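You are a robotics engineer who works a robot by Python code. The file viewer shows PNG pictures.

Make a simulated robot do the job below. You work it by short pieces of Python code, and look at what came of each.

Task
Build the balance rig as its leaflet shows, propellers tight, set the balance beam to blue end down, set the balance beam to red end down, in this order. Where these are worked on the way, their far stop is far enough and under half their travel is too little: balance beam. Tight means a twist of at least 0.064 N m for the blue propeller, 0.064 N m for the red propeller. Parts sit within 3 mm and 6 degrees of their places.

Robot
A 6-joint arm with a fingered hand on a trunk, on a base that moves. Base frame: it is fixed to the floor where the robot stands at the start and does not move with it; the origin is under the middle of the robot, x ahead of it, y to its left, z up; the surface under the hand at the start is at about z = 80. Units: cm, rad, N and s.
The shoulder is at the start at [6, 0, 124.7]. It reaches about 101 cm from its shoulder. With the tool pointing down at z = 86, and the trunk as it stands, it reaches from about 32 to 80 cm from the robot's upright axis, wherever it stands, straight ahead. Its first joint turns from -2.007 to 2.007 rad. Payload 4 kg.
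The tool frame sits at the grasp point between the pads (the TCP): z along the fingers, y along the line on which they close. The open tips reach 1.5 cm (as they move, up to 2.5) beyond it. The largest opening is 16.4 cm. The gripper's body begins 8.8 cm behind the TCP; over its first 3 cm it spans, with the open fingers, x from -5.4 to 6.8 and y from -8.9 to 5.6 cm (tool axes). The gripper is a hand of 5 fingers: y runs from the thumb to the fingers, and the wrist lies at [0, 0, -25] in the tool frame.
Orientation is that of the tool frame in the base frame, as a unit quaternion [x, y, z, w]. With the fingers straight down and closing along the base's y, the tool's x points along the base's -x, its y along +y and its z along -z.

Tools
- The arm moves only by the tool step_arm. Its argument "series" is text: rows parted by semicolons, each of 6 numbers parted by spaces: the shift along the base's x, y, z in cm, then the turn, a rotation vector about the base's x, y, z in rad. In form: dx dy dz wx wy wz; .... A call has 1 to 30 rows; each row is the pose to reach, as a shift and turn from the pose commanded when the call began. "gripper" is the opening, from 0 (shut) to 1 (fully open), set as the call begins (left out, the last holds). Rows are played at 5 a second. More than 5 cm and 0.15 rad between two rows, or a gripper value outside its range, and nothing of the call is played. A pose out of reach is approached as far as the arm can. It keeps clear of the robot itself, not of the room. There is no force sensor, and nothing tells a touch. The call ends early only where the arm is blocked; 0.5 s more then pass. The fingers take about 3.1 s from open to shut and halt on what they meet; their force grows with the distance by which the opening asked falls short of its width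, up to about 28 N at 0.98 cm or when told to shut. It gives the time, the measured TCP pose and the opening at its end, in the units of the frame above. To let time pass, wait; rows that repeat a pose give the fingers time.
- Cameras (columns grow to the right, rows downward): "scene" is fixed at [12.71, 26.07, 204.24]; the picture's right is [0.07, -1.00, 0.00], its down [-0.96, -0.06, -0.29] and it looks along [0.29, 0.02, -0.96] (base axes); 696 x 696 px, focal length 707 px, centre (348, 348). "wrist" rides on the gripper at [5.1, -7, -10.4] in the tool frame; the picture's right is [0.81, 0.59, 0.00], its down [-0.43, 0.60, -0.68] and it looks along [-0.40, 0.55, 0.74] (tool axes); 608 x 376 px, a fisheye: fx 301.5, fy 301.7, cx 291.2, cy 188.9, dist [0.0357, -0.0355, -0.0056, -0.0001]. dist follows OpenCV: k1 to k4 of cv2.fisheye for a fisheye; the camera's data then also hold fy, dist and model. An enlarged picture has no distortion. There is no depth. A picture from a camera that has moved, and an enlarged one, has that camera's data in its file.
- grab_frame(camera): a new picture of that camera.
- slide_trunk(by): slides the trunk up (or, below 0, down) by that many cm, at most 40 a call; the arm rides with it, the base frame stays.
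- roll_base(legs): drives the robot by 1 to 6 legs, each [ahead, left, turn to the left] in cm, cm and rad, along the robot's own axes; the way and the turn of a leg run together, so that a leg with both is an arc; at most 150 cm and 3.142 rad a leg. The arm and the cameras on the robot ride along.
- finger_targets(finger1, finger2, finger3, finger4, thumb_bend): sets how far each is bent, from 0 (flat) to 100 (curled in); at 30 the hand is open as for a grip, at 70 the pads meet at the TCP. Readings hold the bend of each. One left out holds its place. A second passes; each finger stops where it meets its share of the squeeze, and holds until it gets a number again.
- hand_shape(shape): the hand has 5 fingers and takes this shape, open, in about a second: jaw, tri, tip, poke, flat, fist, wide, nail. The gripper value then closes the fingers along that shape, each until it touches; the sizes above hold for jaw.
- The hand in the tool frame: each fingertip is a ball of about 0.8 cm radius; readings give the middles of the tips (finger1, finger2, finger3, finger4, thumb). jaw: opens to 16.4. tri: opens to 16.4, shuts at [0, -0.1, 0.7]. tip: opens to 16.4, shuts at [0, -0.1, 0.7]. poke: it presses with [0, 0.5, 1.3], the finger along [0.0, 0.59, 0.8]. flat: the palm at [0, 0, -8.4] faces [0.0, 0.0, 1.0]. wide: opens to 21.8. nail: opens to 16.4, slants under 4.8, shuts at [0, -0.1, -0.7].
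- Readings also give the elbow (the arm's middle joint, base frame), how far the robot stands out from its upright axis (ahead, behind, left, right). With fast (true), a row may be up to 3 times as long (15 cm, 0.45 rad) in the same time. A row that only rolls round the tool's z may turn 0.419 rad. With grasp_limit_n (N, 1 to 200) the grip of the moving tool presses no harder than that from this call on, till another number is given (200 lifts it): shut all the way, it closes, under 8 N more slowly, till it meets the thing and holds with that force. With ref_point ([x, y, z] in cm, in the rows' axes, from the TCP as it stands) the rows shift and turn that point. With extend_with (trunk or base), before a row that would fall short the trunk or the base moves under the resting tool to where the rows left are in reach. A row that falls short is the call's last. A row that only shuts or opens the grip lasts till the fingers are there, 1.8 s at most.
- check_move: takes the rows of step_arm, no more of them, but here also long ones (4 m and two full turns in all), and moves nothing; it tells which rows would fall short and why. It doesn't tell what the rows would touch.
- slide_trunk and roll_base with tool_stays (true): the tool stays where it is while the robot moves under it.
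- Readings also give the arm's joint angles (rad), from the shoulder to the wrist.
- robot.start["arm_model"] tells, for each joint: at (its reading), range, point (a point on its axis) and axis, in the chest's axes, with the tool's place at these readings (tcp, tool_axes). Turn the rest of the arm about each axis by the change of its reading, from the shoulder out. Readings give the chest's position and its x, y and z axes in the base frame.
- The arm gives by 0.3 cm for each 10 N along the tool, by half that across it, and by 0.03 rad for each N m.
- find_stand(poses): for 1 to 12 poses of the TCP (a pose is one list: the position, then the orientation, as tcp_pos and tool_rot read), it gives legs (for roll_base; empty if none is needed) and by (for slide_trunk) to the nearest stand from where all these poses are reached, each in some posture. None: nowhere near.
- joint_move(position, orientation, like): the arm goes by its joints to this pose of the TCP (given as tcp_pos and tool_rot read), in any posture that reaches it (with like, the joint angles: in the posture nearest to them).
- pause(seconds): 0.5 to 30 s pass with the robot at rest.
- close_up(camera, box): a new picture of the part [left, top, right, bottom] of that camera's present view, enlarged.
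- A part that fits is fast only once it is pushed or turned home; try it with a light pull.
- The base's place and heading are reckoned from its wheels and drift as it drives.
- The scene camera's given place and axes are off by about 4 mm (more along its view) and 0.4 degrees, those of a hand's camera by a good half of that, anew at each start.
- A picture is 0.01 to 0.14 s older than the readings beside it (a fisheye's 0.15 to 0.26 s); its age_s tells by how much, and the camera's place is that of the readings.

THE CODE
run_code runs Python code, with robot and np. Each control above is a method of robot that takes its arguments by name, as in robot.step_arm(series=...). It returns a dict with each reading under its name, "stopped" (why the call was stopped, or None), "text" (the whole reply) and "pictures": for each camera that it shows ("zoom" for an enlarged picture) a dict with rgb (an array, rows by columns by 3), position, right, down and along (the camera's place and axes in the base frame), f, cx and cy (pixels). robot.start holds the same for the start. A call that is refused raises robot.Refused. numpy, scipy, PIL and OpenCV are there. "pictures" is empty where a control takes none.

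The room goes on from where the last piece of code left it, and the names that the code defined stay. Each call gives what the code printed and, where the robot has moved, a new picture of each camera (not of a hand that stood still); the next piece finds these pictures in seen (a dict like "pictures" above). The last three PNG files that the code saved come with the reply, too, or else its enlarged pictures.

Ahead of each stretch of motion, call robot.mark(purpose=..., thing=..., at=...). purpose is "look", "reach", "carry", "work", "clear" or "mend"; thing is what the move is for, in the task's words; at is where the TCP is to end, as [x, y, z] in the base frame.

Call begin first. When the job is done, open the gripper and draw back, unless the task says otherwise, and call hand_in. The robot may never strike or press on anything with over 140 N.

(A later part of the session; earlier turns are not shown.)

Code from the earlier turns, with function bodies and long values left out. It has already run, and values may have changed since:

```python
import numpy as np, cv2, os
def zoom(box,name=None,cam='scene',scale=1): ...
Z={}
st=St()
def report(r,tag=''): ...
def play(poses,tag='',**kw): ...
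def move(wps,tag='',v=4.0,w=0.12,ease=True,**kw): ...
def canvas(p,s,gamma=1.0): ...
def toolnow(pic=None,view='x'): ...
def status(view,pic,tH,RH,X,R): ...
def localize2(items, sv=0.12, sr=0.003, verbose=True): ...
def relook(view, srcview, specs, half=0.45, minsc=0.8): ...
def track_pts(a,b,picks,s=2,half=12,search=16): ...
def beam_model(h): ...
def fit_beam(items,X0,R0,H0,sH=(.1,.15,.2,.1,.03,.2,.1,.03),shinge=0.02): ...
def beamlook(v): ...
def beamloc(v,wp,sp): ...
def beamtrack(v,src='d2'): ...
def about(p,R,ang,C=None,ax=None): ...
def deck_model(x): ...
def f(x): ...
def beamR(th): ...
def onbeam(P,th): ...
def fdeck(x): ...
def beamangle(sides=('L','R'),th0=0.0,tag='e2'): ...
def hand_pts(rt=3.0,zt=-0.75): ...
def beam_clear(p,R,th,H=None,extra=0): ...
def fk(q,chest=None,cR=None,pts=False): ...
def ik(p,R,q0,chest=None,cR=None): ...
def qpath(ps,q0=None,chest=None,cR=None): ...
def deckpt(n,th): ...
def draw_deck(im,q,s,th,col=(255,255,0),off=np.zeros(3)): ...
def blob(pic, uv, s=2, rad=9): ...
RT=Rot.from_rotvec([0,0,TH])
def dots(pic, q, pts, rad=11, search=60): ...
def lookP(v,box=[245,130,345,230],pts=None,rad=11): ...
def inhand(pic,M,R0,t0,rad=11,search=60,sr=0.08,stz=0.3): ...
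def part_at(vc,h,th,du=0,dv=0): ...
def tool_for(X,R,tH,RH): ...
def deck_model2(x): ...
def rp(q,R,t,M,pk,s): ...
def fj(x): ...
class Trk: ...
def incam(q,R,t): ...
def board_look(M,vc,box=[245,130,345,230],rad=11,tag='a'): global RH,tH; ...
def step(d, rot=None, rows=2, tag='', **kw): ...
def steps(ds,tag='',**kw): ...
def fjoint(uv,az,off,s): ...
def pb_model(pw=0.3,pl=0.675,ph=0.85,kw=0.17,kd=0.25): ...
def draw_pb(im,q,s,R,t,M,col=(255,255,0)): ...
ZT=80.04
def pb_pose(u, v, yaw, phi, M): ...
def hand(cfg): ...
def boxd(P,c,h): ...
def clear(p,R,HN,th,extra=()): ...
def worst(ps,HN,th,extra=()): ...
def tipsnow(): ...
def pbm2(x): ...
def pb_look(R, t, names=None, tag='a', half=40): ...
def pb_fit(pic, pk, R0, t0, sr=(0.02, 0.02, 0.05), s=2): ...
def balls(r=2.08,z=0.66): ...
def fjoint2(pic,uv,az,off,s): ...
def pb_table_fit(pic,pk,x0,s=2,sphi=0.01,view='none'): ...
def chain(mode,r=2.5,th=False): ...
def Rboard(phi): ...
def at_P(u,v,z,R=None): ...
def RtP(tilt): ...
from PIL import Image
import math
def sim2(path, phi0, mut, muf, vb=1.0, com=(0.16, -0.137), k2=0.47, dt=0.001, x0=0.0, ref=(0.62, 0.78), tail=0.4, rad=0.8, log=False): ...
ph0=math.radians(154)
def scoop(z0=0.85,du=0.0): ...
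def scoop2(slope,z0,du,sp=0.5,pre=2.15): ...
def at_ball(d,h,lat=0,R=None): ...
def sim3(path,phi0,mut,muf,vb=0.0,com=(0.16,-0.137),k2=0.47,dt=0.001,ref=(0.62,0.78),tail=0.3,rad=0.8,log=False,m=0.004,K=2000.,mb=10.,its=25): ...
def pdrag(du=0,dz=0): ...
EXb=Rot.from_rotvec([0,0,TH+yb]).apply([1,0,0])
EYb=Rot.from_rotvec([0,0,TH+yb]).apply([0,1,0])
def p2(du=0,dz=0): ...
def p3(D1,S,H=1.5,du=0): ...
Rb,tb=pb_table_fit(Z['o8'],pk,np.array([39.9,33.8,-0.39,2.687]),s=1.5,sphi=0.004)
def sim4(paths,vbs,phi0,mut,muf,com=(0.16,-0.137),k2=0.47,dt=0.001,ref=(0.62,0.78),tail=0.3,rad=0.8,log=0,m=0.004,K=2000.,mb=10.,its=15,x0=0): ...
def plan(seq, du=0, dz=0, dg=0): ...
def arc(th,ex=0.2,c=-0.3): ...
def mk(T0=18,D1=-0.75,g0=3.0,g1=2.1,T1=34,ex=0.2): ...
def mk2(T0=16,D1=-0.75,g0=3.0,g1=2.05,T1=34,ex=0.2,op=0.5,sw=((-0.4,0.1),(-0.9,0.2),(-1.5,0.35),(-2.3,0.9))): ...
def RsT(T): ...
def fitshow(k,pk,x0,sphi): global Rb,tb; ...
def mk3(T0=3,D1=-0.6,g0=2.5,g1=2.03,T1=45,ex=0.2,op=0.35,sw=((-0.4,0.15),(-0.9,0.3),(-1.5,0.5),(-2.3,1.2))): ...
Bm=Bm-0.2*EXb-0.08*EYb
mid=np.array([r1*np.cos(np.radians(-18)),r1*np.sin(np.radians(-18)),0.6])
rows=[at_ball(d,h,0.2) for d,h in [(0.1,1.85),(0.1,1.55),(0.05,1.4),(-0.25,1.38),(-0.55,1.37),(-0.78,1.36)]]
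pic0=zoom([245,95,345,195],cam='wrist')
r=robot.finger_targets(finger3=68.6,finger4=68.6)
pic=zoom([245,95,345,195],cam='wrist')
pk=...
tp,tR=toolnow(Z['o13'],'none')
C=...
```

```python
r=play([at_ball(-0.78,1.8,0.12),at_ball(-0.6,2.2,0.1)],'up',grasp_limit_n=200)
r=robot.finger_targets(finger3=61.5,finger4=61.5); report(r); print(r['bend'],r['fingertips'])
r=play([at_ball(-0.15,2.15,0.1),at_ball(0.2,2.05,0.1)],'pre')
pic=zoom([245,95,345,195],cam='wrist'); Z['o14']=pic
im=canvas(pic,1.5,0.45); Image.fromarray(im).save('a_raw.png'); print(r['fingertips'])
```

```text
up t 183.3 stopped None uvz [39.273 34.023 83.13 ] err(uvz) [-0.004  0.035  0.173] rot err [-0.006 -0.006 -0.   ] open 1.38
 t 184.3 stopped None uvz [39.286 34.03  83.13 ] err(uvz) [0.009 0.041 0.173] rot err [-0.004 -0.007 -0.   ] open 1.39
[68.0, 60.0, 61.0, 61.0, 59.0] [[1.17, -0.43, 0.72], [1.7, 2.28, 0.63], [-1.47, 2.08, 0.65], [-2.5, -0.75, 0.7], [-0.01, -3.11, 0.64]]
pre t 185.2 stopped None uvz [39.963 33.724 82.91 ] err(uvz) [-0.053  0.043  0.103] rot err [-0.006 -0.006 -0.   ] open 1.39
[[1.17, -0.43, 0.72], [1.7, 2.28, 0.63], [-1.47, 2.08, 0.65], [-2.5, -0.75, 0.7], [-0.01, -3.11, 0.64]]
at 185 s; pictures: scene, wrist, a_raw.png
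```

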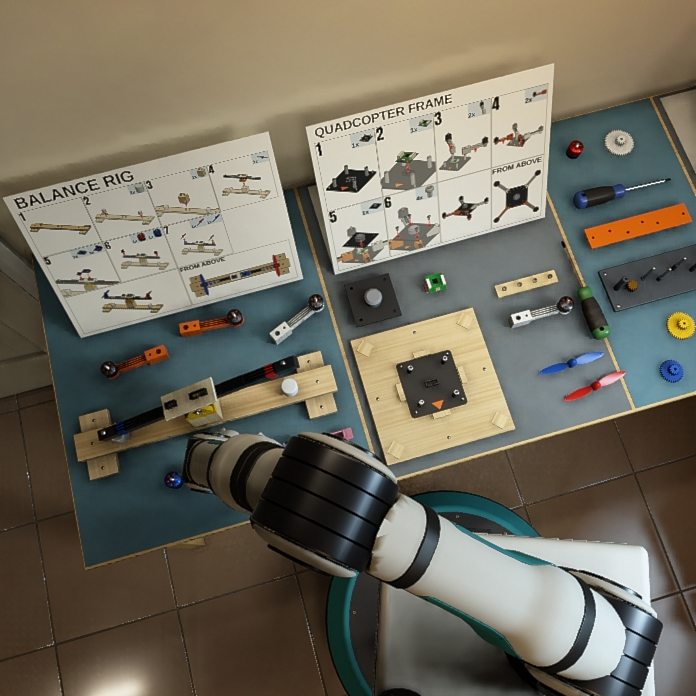

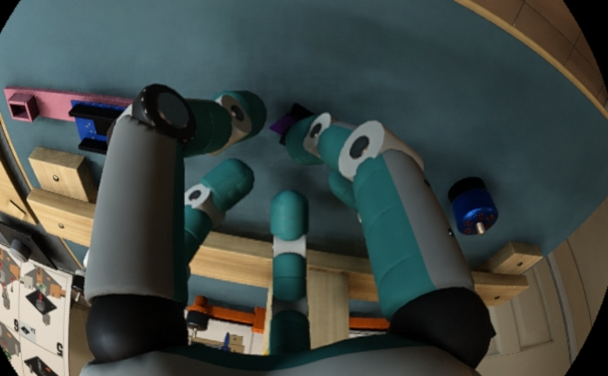

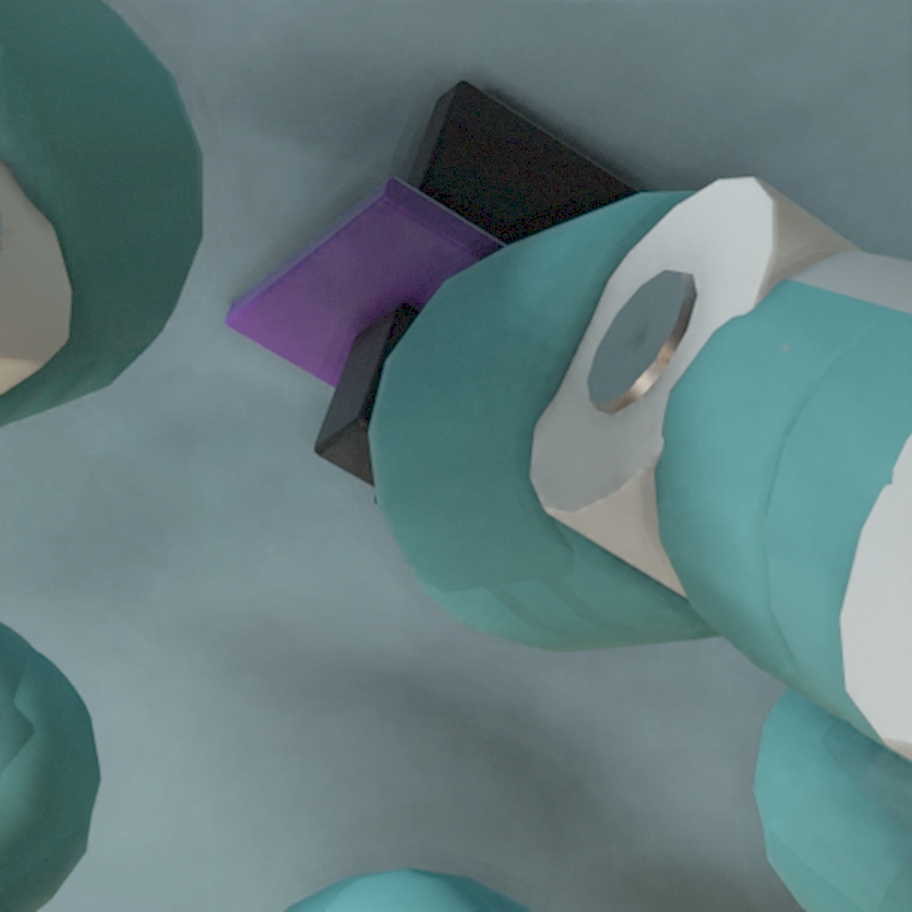

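```python
r1=1.22; mid0=mid.copy(); mid=np.array([r1*np.cos(np.radians(-18)),r1*np.sin(np.radians(-18)),0.6])
pk={'BR':(439,97),'CR':(464,79),'DR':(392,176),'dR':(384,194),'AR':(233,305),'aR':(226,323),'GR':(315,451),'ER':(361,420),'eR':(405,303),'gR':(357,336)}
fitshow('o14',pk,[39.6,33.8,-0.39,2.687],0.004); mid=mid0
```

```text
board [39.076 33.855 -0.372  2.687  0.023] [-21.313 153.946] res 6.5
B [-0.54 -0.11] ball rel [0.45 0.19 2.07]
C [-0.77 -0.12] ball rel [0.68 0.2  1.96]
ball in board [ 1.123  0.181 -1.279]
at 185 s; pictures: a.png
```

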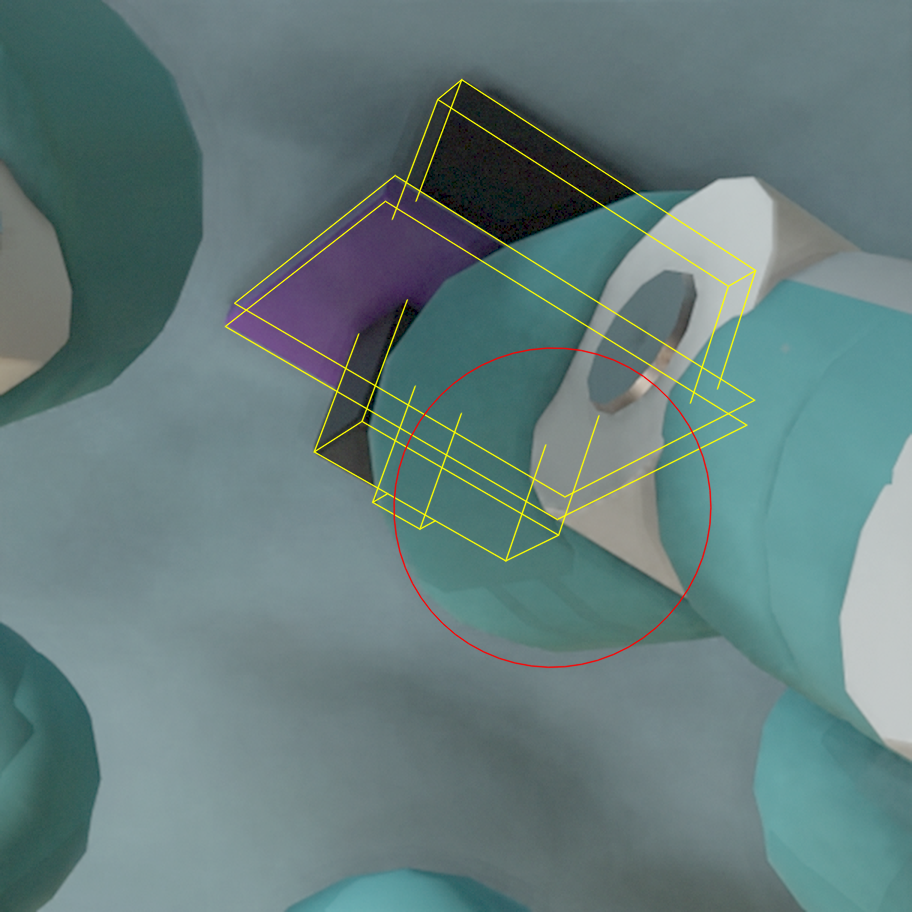

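```python
Bm=Bm-0.54*EXb-0.11*EYb
rows=[at_ball(d,h,0.0) for d,h in [(0.2,2.05),(0.0,1.95),(0.0,1.65),(0.0,1.38),(-0.25,1.33),(-0.55,1.3),(-0.8,1.3)]]
r=play(rows,'drag'); print(r['fingertips'])
pic=zoom([245,95,345,195],cam='wrist'); Z['o15']=pic
tp,tR=toolnow(pic,'none'); C=tp+tR.apply(mid); print('ball d,lat,h',np.round([(C-Bm)@EXb,(C-Bm)@EYb,C[2]-ZT],2))
Image.fromarray(canvas(pic,1.5,0.45)).save('a_raw.png')
```

```text
drag t 187.0 stopped None uvz [38.427 34.123 82.27 ] err(uvz) [-0.086  0.044  0.213] rot err [-0.004 -0.007 -0.   ] open 1.41
[[1.17, -0.43, 0.72], [1.7, 2.28, 0.63], [-1.47, 2.08, 0.65], [-2.5, -0.75, 0.7], [-0.01, -3.11, 0.64]]
ball d,lat,h [-0.89 -0.    1.45]
at 187 s; pictures: scene, wrist, a_raw.png
```

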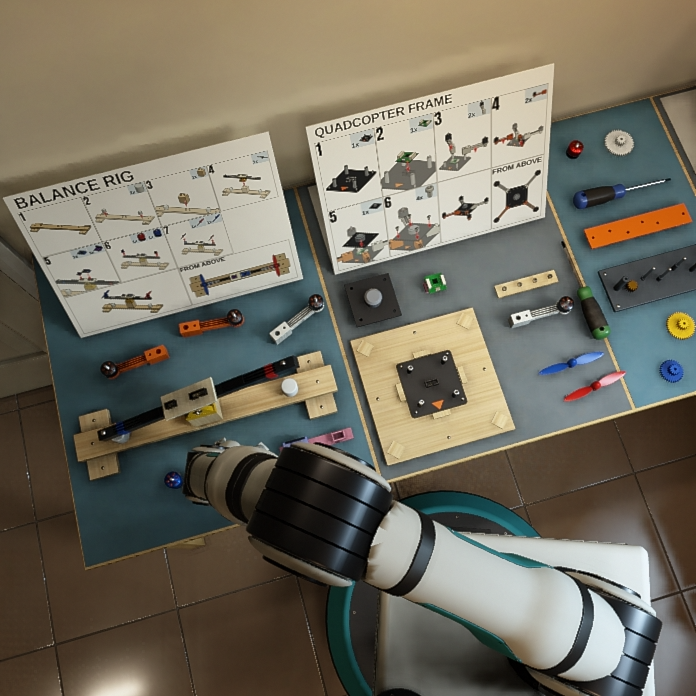

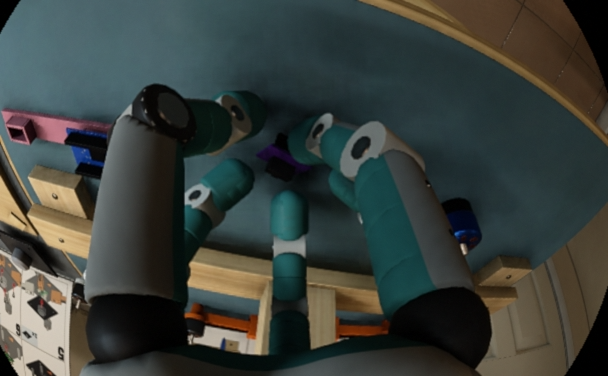

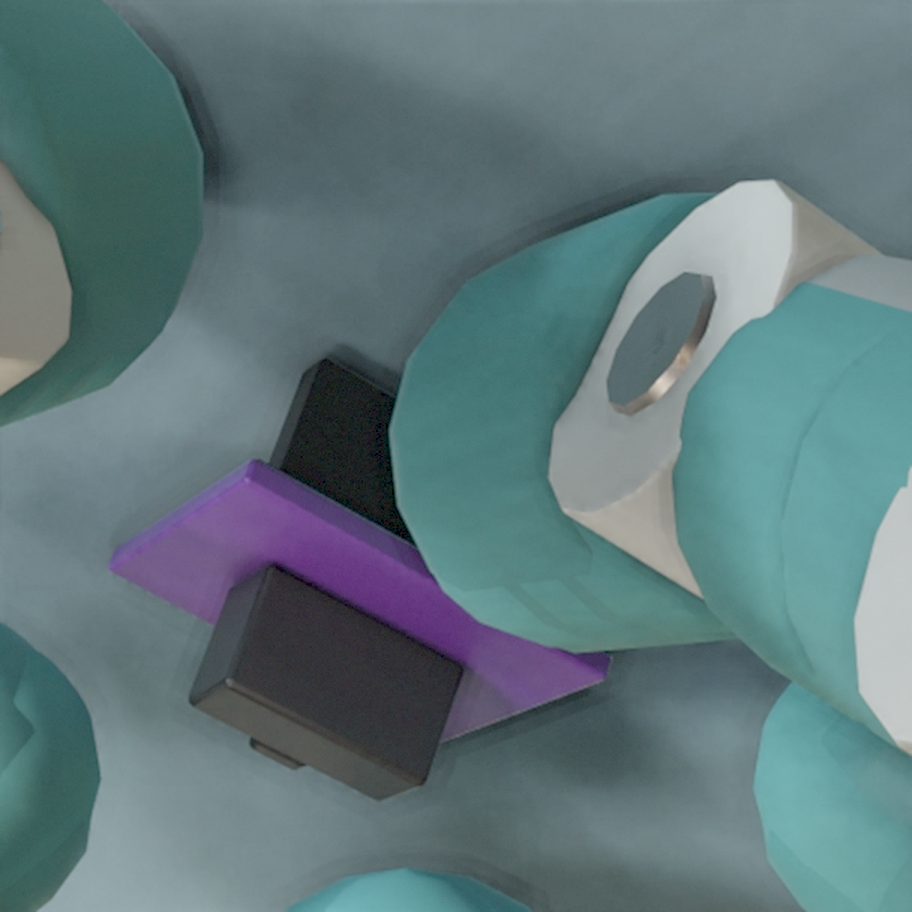

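```python
r1=1.3; mid0=mid.copy(); mid=np.array([r1*np.cos(np.radians(-18)),r1*np.sin(np.radians(-18)),0.6])
pk={'BR':(305,372),'CR':(328,356),'DR':(253,459),'dR':(246,476),'AR':(115,551),'aR':(109,570),'GR':(190,701),'ER':(229,682),'eR':(272,564),'eL':(463,667),'EL':(426,784),'GL':(378,800),'FR':(250,746),'FL':(294,769),'DL':(612,656),'dL':(606,680)}
fitshow('o15',pk,[39.3,33.8,-0.39,2.687],0.004); mid=mid0
def p4(d0):
    P=[(d0,2.1),(d0,1.5),(d0-0.35,1.5),(d0-0.7,1.5),(d0-0.95,1.5)]
    return [(0.2*i,a,b) for i,(a,b) in enumerate(P)]
for mut,muf in((0.25,0.25),(0.3,0.35),(0.3,0.6),(0.4,0.35),(0.4,0.6),(0.4,1.0)):
    print(mut,muf,[(d0,)+sim3(p4(d0),ph0,mut,muf,its=12,tail=0.1)[:2] for d0 in(-0.1,0.05,0.15,0.25,0.37)])
```

```text
board [39.155 33.852 -0.371  2.685  0.027] [-21.262 153.861] res 6.1
B [0.08 0.03] ball rel [-1.12 -0.03  1.43]
C [-0.15  0.02] ball rel [-0.89 -0.02  1.31]
ball in board [ 2.254 -0.001 -0.008]
0.25 0.25 [(-0.1, 154, 1.5), (0.05, 154, 0.9), (0.15, 192, 0.2), (0.25, 189, 0.3), (0.37, 154, -0.0)]
0.3 0.35 [(-0.1, 203, 0.1), (0.05, 195, 0.2), (0.15, 192, 0.2), (0.25, 188, 0.3), (0.37, 154, -0.0)]
0.3 0.6 [(-0.1, 202, 0.1), (0.05, 195, 0.2), (0.15, 191, 0.3), (0.25, 161, -0.0), (0.37, 154, -0.0)]
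0.4 0.35 [(-0.1, 200, 0.1), (0.05, 195, 0.2), (0.15, 192, 0.2), (0.25, 188, 0.3), (0.37, 185, 0.4)]
0.4 0.6 [(-0.1, 200, 0.1), (0.05, 195, 0.2), (0.15, 191, 0.3), (0.25, 187, 0.3), (0.37, 154, 0.0)]
0.4 1.0 [(-0.1, 200, 0.1), (0.05, 194, 0.2), (0.15, 190, 0.3), (0.25, 161, 0.0), (0.37, 154, -0.0)]
at 187 s; pictures: a.png
```

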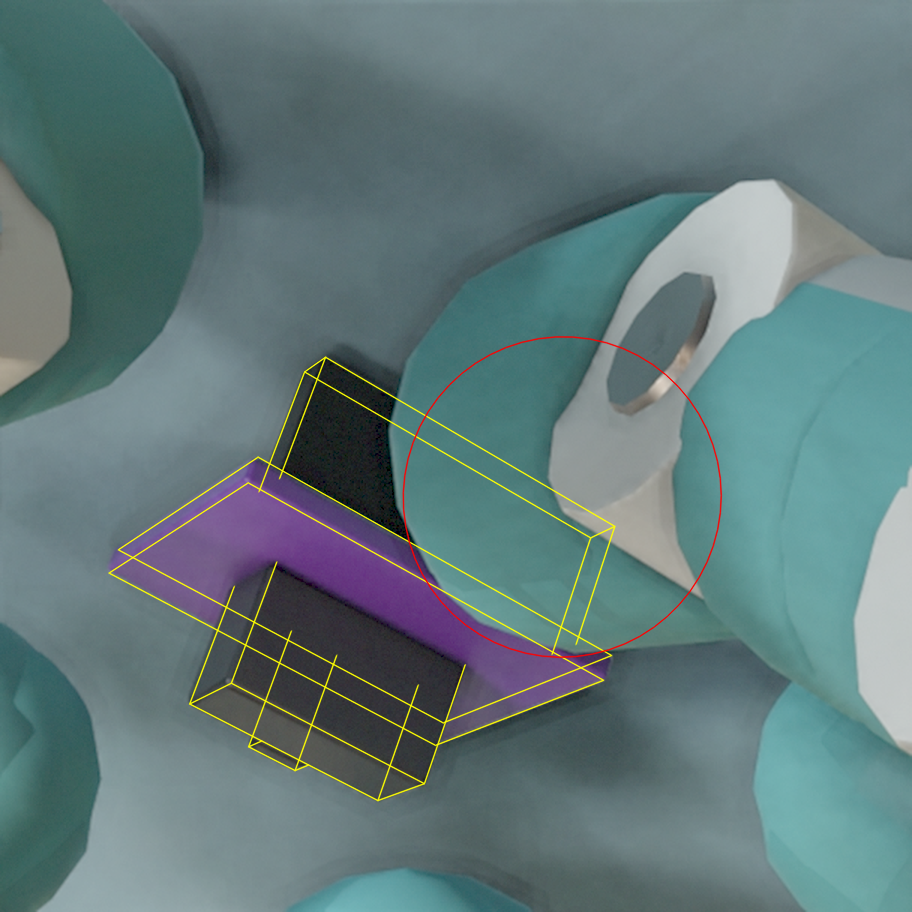

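```python
Bm=Bm+0.08*EXb+0.03*EYb
r1=1.28; mid=np.array([r1*np.cos(np.radians(-18)),r1*np.sin(np.radians(-18)),0.62])
rows=[at_ball(d,h,0.0) for d,h in [(-0.85,1.8),(-0.4,2.15),(0.1,2.15),(0.4,2.0),(0.4,1.65),(0.38,1.35),(0.1,1.28),(-0.2,1.27),(-0.5,1.27),(-0.75,1.27)]]
r=play(rows,'drag'); print(r['fingertips'])
pic=zoom([245,95,345,195],cam='wrist'); Z['o16']=pic
tp,tR=toolnow(pic,'none'); C=tp+tR.apply(mid); print('ball d,lat,h',np.round([(C-Bm)@EXb,(C-Bm)@EYb,C[2]-ZT],2))
Image.fromarray(canvas(pic,1.5,0.45)).save('a_raw.png')
```

```text
drag t 189.4 stopped None uvz [38.751 34.167 82.46 ] err(uvz) [-0.011  0.159  0.4  ] rot err [-0.001 -0.007 -0.006] open 1.47
[[0.95, -0.15, 0.54], [1.7, 2.28, 0.63], [-1.47, 2.08, 0.65], [-2.5, -0.75, 0.7], [-0.01, -3.11, 0.64]]
ball d,lat,h [-0.79  0.22  1.77]
at 189 s; pictures: scene, wrist, a_raw.png
```

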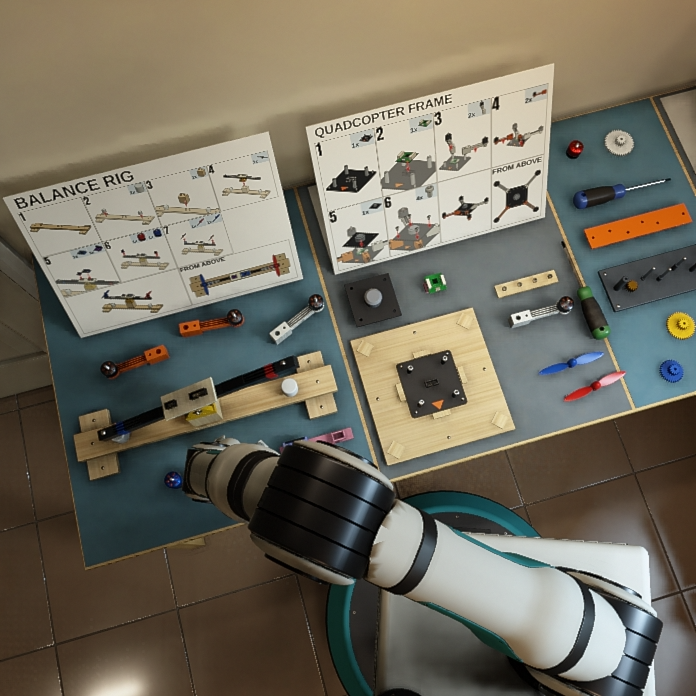

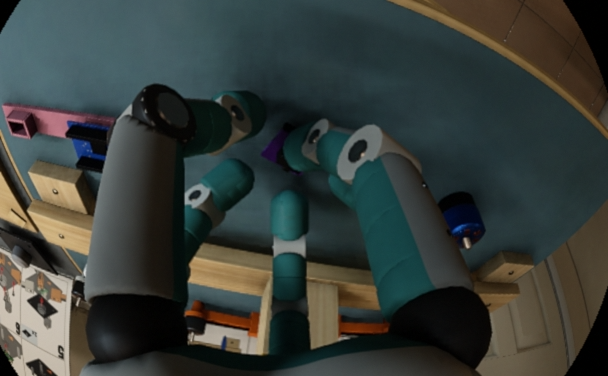

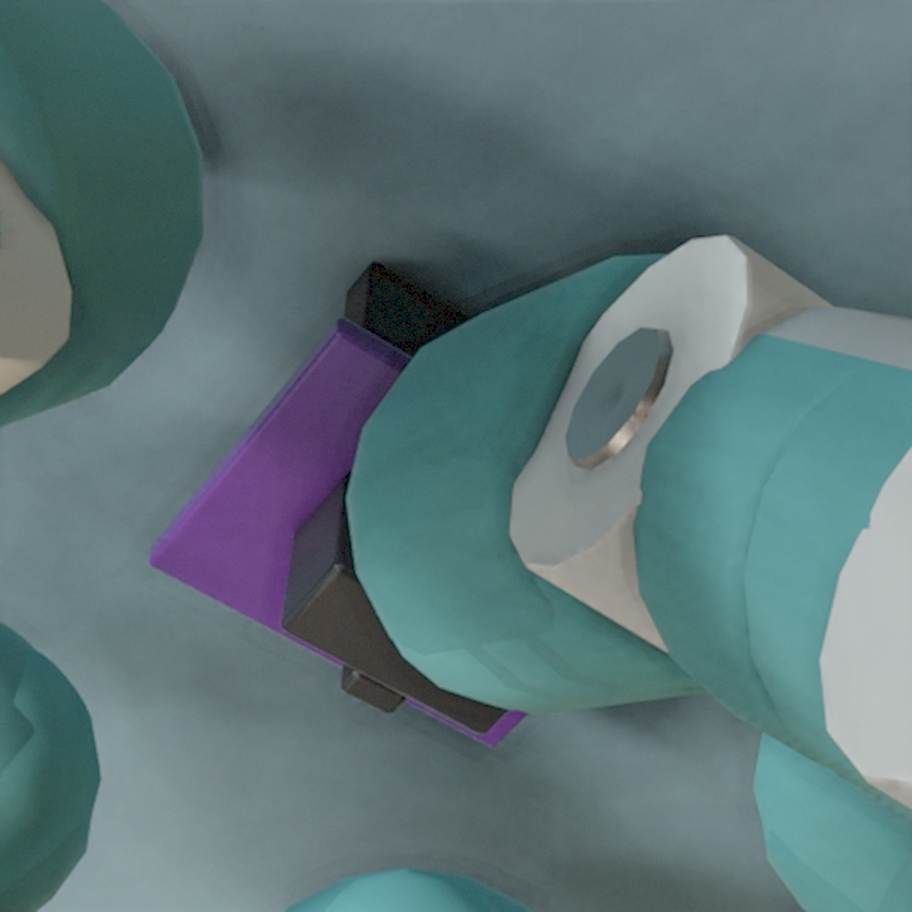

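```python
pk={'BR':(348,290),'CR':(374,261),'DR':(340,318),'dR':(337,332),'AR':(153,547),'aR':(150,563),'GR':(282,626),'ER':(339,567),'FR':(342,688),'FL':(391,712),'gR':(296,535),'GL':(483,734),'aL':(494,747)}
fitshow('o16',pk,[38.8,34.0,-0.39,3.14],0.5)
def tipsinboard(k):
    tp,tR=toolnow(Z[k],'none')
    for n,T_ in zip(('f1','f2','f3','f4','th'),st.last['fingertips']):
        C=tp+tR.apply(T_); L=Rb.inv().apply(C-tb); print(n,'in board',L.round(2),'h',round(C[2]-ZT,2),'dist plug',boxd(L[None],(0,0,-0.5475),(0.285,0.643,0.3875)).round(2),'pcb',boxd(L[None],(0,0,-0.08),(0.98,1.175,0.08)).round(2))
tipsinboard('o16')
```

```text
board [38.863 34.204 -0.363  3.143  0.142] [-20.795 180.077] res 3.3
B [-0.04  0.26] ball rel [-0.75 -0.05  1.77]
C [-0.3   0.26] ball rel [-0.49 -0.04  1.77]
ball in board [ 1.373 -0.025 -0.995]
f1 in board [ 1.05  0.11 -1.11] h 1.89 dist plug [0.78] pcb [0.95]
f2 in board [ 0.91  2.65 -1.03] h 1.81 dist plug [2.11] pcb [1.72]
f3 in board [-1.98  1.38 -1.33] h 2.12 dist plug [1.89] pcb [1.56]
f4 in board [-1.99 -1.63 -1.29] h 2.08 dist plug [2.] pcb [1.58]
th in board [ 1.15 -3.   -1.01] h 1.79 dist plug [2.51] pcb [2.02]
at 189 s; pictures: a.png
```

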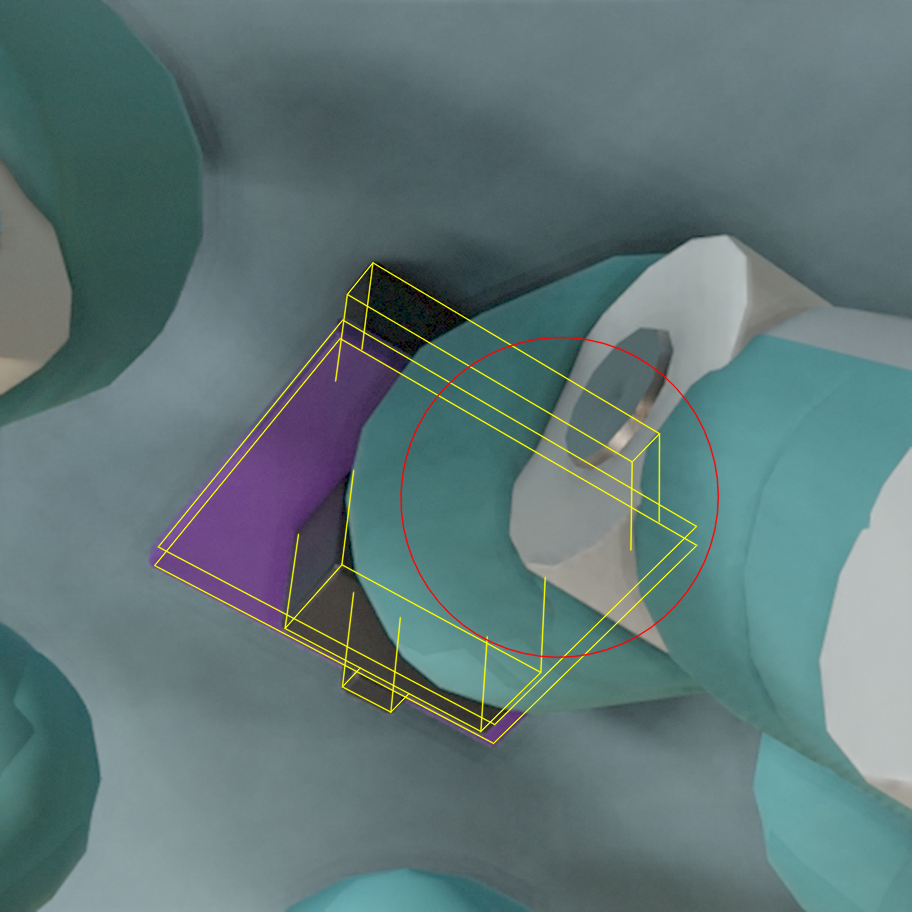

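```python
r=robot.finger_targets(finger1=69.7,finger3=68.6,finger4=68.6); report(r); print(r['bend'],r['fingertips'])
pic=zoom([245,95,345,195],cam='wrist'); Z['o17']=pic
tp,tR=toolnow(pic,'none'); C=tp+tR.apply(mid); print('ball d,lat,h',np.round([(C-Bm)@EXb,(C-Bm)@EYb,C[2]-ZT],2))
Image.fromarray(canvas(pic,1.5,0.45)).save('a_raw.png')
```

```text
t 191.4 stopped None uvz [38.896 34.009 82.47 ] err(uvz) [0.134 0.001 0.41 ] rot err [-0.004 -0.007 -0.006] open 1.36
[69.0, 60.0, 68.0, 69.0, 59.0] [[0.96, -0.28, 0.74], [1.7, 2.28, 0.63], [-0.51, 0.99, 0.66], [-0.95, -0.37, 0.72], [0.0, -3.02, 0.7]]
ball d,lat,h [-0.79  0.17  1.78]
at 191 s; pictures: scene, wrist, a_raw.png
```

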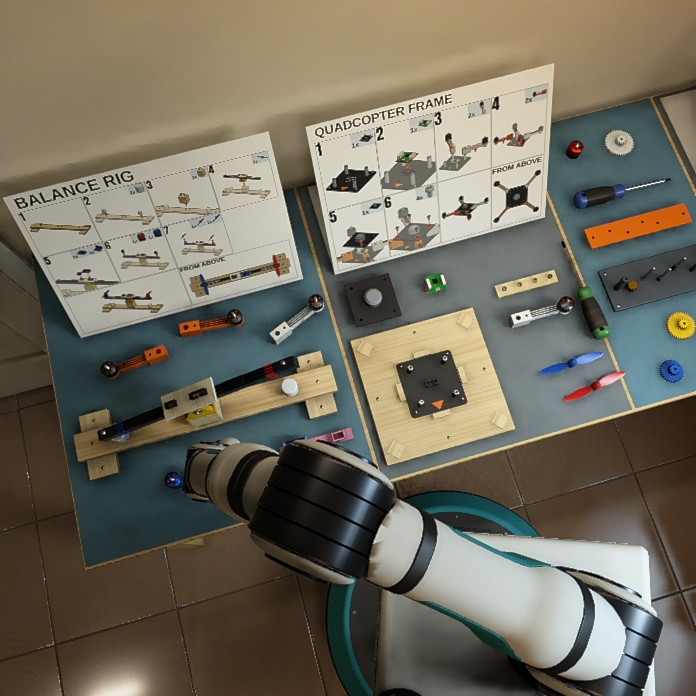

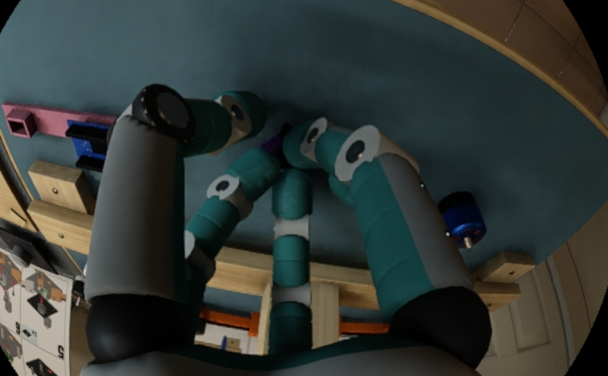

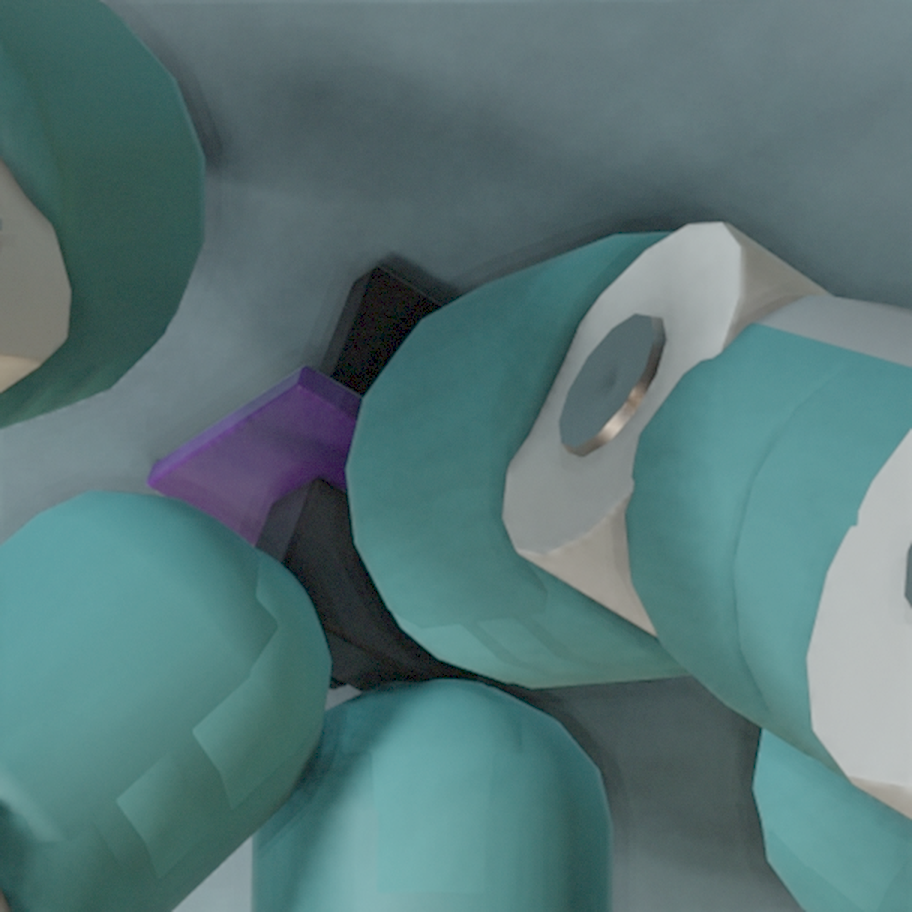

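```python
pk={'BR':(354,284),'CR':(379,265),'DR':(304,366),'dR':(297,384),'AR':(154,466),'aR':(148,484),'eR':(318,478),'gR':(274,502)}
fitshow('o17',pk,[39.0,34.0,-0.37,2.687],0.01)
def geom(phi,h1=0.85,R=0.76):
    # pair centre and f1 centre relative to C for the board on the table
    c,s=math.cos(phi),math.sin(phi); f=lambda x,z:np.array([c*(x-0.88)-s*(z-0.78),s*(x-0.88)+c*(z-0.78)])
    lo=min(f(0.62,0.78)[1],0); P=f(-0.285-0.74,-0.16-R)-[0,lo]
    us=[]
    for x,z in [(0.98,0),(0.98,-0.08),(0.98,-0.16),(0.285,-0.935)]+[(0.88,t) for t in np.linspace(0,0.78,9)]:
        q=f(x,z)-[0,lo]
        if abs(q[1]-h1)<R: us.append(q[0]-math.sqrt(R*R-(q[1]-h1)**2))
    F=np.array([min(us),h1]); d=P-F
    return P,F,math.hypot(*d),math.degrees(math.atan2(d[1],d[0]))
for a in (154,165,180,190,200,210,215,220,225): P,F,g_,T_=geom(math.radians(a)); print(a,P.round(2),F.round(2),round(g_,2),round(T_,1))
def mk5(amax=218,ov=0.25,h1=0.85):
    P,F,g_,T_=geom(ph0,h1); seq=[(F[0]-0.23-0.6,h1,T_,g_+0.7),(F[0]-0.23+ov,h1,T_,g_-ov)]
    for a in np.linspace(154,amax,9)[1:]:
        P,F,g_,T_=geom(math.radians(a),h1); c,s=math.cos(math.radians(T_)),math.sin(math.radians(T_)); seq.append((F[0]-0.23+ov*c,h1+ov*s,T_,g_-ov))
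    u,z,T1,g1=seq[-1]; op=ov+0.1; u-=op*c; z-=op*s
    seq+=[(u,z,T1,g1+op)]+[(u+a,z+b,T1,g1+op) for a,b in ((-0.4,0.15),(-0.9,0.3),(-1.5,0.5),(-2.3,1.2))]
    return seq
print(sim4(plan(mk5()),[0,0.83],ph0,0.05,0.05,log=200,rad=0.76))
for amax in (210,220):
  for mut,muf in((0.1,0.05),(0.25,0.2),(0.3,0.5),(0.3,1.0)):
    print(amax,mut,muf,[sim4(plan(mk5(amax),du,dz,dg),[0,0.83],ph0,mut,muf,its=10,rad=0.76)for du,dz,dg in((0,0,0),(0,-0.1,0),(0.0,0.2,0),(0,0,0.2),(0,0,-0.25))])
```

```text
board [39.112 34.042 -0.395  2.686  0.094] [-22.643 153.882] res 6.6
B [-0.06  0.21] ball rel [-0.72 -0.04  1.77]
C [-0.3   0.21] ball rel [-0.49 -0.04  1.66]
ball in board [ 2.05  -0.041 -0.492]
154 [2.46 0.81] [-0.51  0.85] 2.97 -0.8
165 [2.28 1.22] [-0.65  0.85] 2.96 7.1
180 [1.9 1.7] [-0.86  0.85] 2.89 17.1
190 [1.58 2.  ] [-1.02  0.85] 2.85 23.9
200 [1.21 2.25] [-1.18  0.85] 2.76 30.4
210 [0.8  2.42] [-1.31  0.85] 2.63 36.7
215 [0.59 2.49] [-1.37  0.85] 2.55 39.9
220 [0.37 2.53] [-1.42  0.85] 2.45 43.3
225 [0.14 2.55] [-1.45  0.85] 2.33 46.8
(312, 0.1, 6, 16, [(0.0, 154, 0.82, 0.0), (0.2, 154, 0.95, 6.0), (0.4, 162, 0.87, 5.7), (0.6, 171, 0.76, 5.4), (0.8, 180, 0.65, 5.2), (1.0, 188, 0.52, 4.9), (1.2, 197, 0.38, 4.2), (1.4, 206, 0.22, 3.0), (1.6, 214, 0.04, 1.6), (1.8, 221, -0.15, 0.5), (2.0, 218, -0.21, 0.0), (2.2, 233, -0.4, 0.0), (2.4, 312, 0.08, 0.0), (2.6, 312, 0.08, 0.0), (2.8, 312, 0.08, 0.0), (3.0, 312, 0.08, 0.0)])
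210 0.1 0.05 [(312, -0.8, 6, 15), (191, -2.7, 14, 6), (154, 0.2, 6, 22), (154, 0.1, 2, 22), (312, -1.4, 12, 15)]
210 0.25 0.2 [(312, -1.6, 6, 15), (312, -1.9, 8, 16), (154, 1.3, 6, 26), (312, -1.5, 2, 21), (312, -2.1, 12, 16)]
210 0.3 0.5 [(204, -2.5, 10, 6), (201, -2.5, 11, 6), (154, 1.3, 6, 26), (154, 1.0, 5, 26), (203, -2.6, 15, 7)]
210 0.3 1.0 [(204, -2.5, 9, 6), (201, -2.5, 10, 6), (154, 0.9, 6, 26), (154, 0.9, 5, 26), (202, -2.6, 16, 13)]
220 0.1 0.05 [(312, -0.4, 6, 15), (197, -2.9, 18, 6), (154, 0.5, 6, 24), (154, 0.7, 2, 25), (312, -0.1, 12, 15)]
220 0.25 0.2 [(312, -1.6, 6, 13), (312, -1.6, 8, 15), (312, -1.2, 6, 13), (312, -1.4, 2, 16), (312, -1.7, 12, 14)]
220 0.3 0.5 [(312, -1.6, 12, 27), (210, -2.7, 14, 6), (312, -1.3, 6, 16), (312, -1.4, 7, 25), (312, -1.8, 18, 31)]
220 0.3 1.0 [(212, -2.7, 12, 6), (208, -2.7, 13, 6), (217, -2.6, 7, 6), (154, 0.8, 7, 26), (210, -2.8, 17, 13)]
at 191 s; pictures: a.png
```

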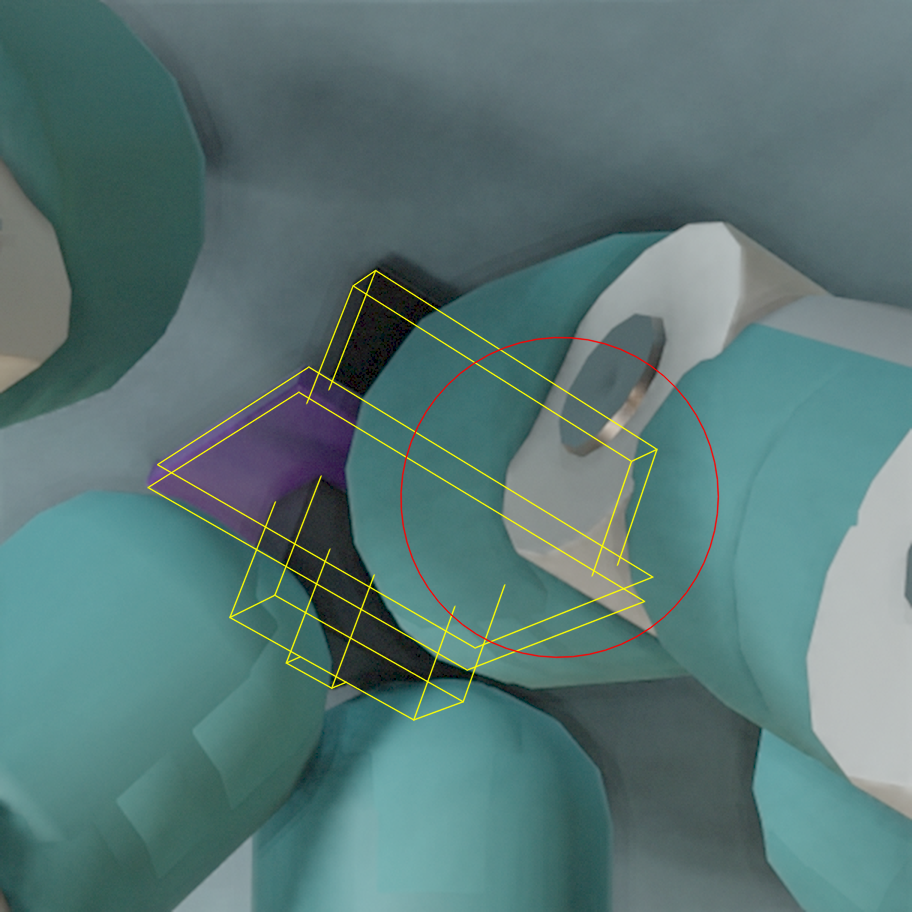

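```python
Bm=Bm-0.06*EXb+0.21*EYb
pm=np.array([np.cos(np.radians(162)),np.sin(np.radians(162)),0])*1.36*np.cos(np.radians(36))+[0,0,0.68]
def at_pair(d,h,T,lat=0): R=RsT(T); return (Bm+EXb*d+EYb*lat+[0,0,h]-R.apply(pm),R)
robot.mark(purpose='mend',thing='purple board',at=list(map(float,at_pair(2.8,0.8,0)[0])))
r=move([(st.p+[0,0,0.9],st.R),at_pair(2.3,2.6,2)],'up',v=0.8,w=0.1,ease=False)
r=robot.finger_targets(finger1=58,finger3=67.2,finger4=67.2); report(r); print(r['bend'],r['fingertips'])
pic=zoom([255,75,355,175],cam='wrist'); Z['o18']=pic
Image.fromarray(canvas(pic,1.5,0.45)).save('a_raw.png')
```

```text
up t 192.4 stopped None uvz [39.546 33.926 83.41 ] err(uvz) [ 0.096 -0.023  0.129] rot err [-0.008 -0.001 -0.002] open 1.36
 t 193.6 stopped None uvz [39.518 33.936 83.42 ] err(uvz) [ 0.067 -0.013  0.139] rot err [-0.008 -0.001 -0.002] open 2.05
[59.0, 60.0, 67.0, 67.0, 59.0] [[2.9, -0.86, 0.52], [1.7, 2.28, 0.63], [-0.79, 1.1, 0.7], [-1.41, -0.47, 0.71], [0.0, -3.02, 0.7]]
at 194 s; pictures: scene, wrist, a_raw.png
```

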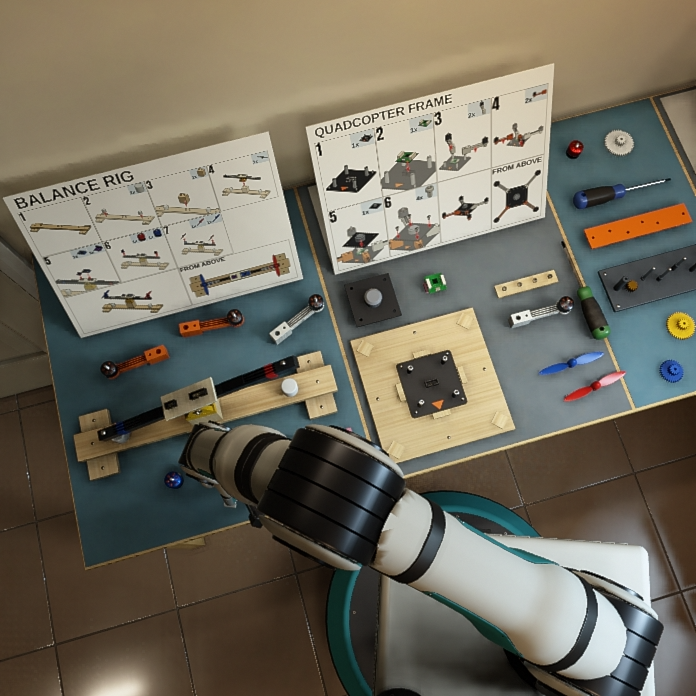

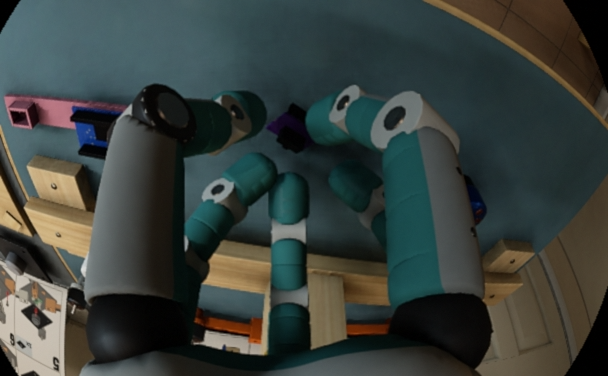

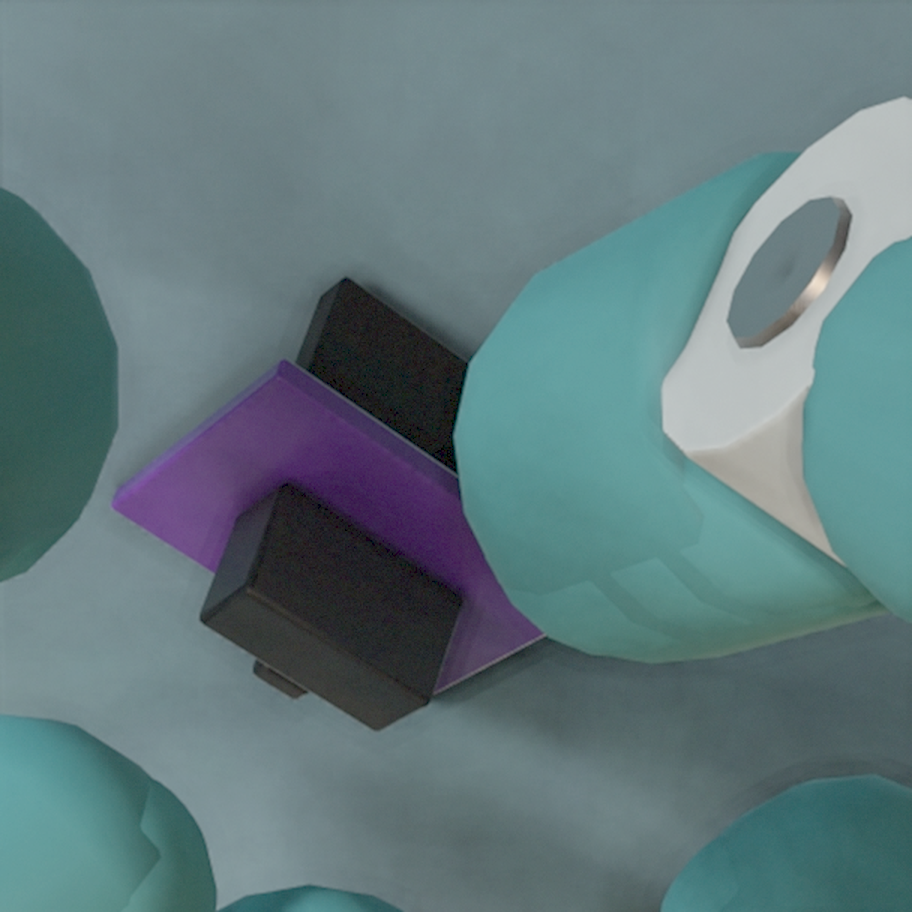

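```python
pk={'BR':(322,296),'CR':(347,277),'DR':(283,359),'dR':(276,375),'AR':(116,489),'aR':(111,505),'eR':(287,483),'gR':(238,516),'GR':(201,621),'ER':(249,587),'eL':(463,600),'EL':(429,700),'GL':(376,731),'FR':(253,672),'FL':(294,699)}
fitshow('o18',pk,[39.0,34.0,-0.39,2.687],0.01)
B2=Rb.apply([0.62,0,0.78])+tb; B2[2]=ZT; sh=np.array([(B2-Bm)@EXb,(B2-Bm)@EYb]); yaw=(RT.inv()*Rb).apply([0,1,0]); print(sh,np.degrees(np.arctan2(-yaw[0],yaw[1])))
if np.abs(sh).max()<0.8:
    Bm=B2
    rows=[at_pair(2.6,2.1,1),at_pair(2.65,1.5,0),at_pair(2.6,0.95,0),at_pair(2.45,0.68,0)]
    r=play(rows,'down',grasp_limit_n=8)
    r=robot.finger_targets(finger1=66); report(r); print(r['bend'],r['fingertips'])
    pic=zoom([255,95,355,195],cam='wrist'); Z['o19']=pic
    Image.fromarray(canvas(pic,1.5,0.45)).save('a_raw.png')
```

```text
board [38.996 34.075 -0.42   2.686  0.066] [-24.041 153.914] res 5.4
B [-0.16 -0.01] ball rel [0.06 0.09 2.71]
C [-0.39 -0.01] ball rel [0.3  0.08 2.59]
ball in board [ 1.754  0.087 -1.678]
[-0.155 -0.012] -24.041278322145544
down t 194.9 stopped None uvz [39.373 33.977 81.48 ] err(uvz) [-0.089  0.046  0.08 ] rot err [-0.003 -0.005 -0.002] open 2.28
 t 195.8 stopped None uvz [39.316 33.966 81.52 ] err(uvz) [-0.146  0.034  0.12 ] rot err [-0.004  0.     0.   ] open 2.2
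[58.0, 60.0, 67.0, 67.0, 59.0] [[3.11, -1.02, 0.68], [1.7, 2.28, 0.63], [-0.79, 1.1, 0.7], [-1.41, -0.47, 0.71], [-0.02, -3.06, 0.73]]
at 196 s; pictures: scene, wrist, a.png, a_raw.png
```

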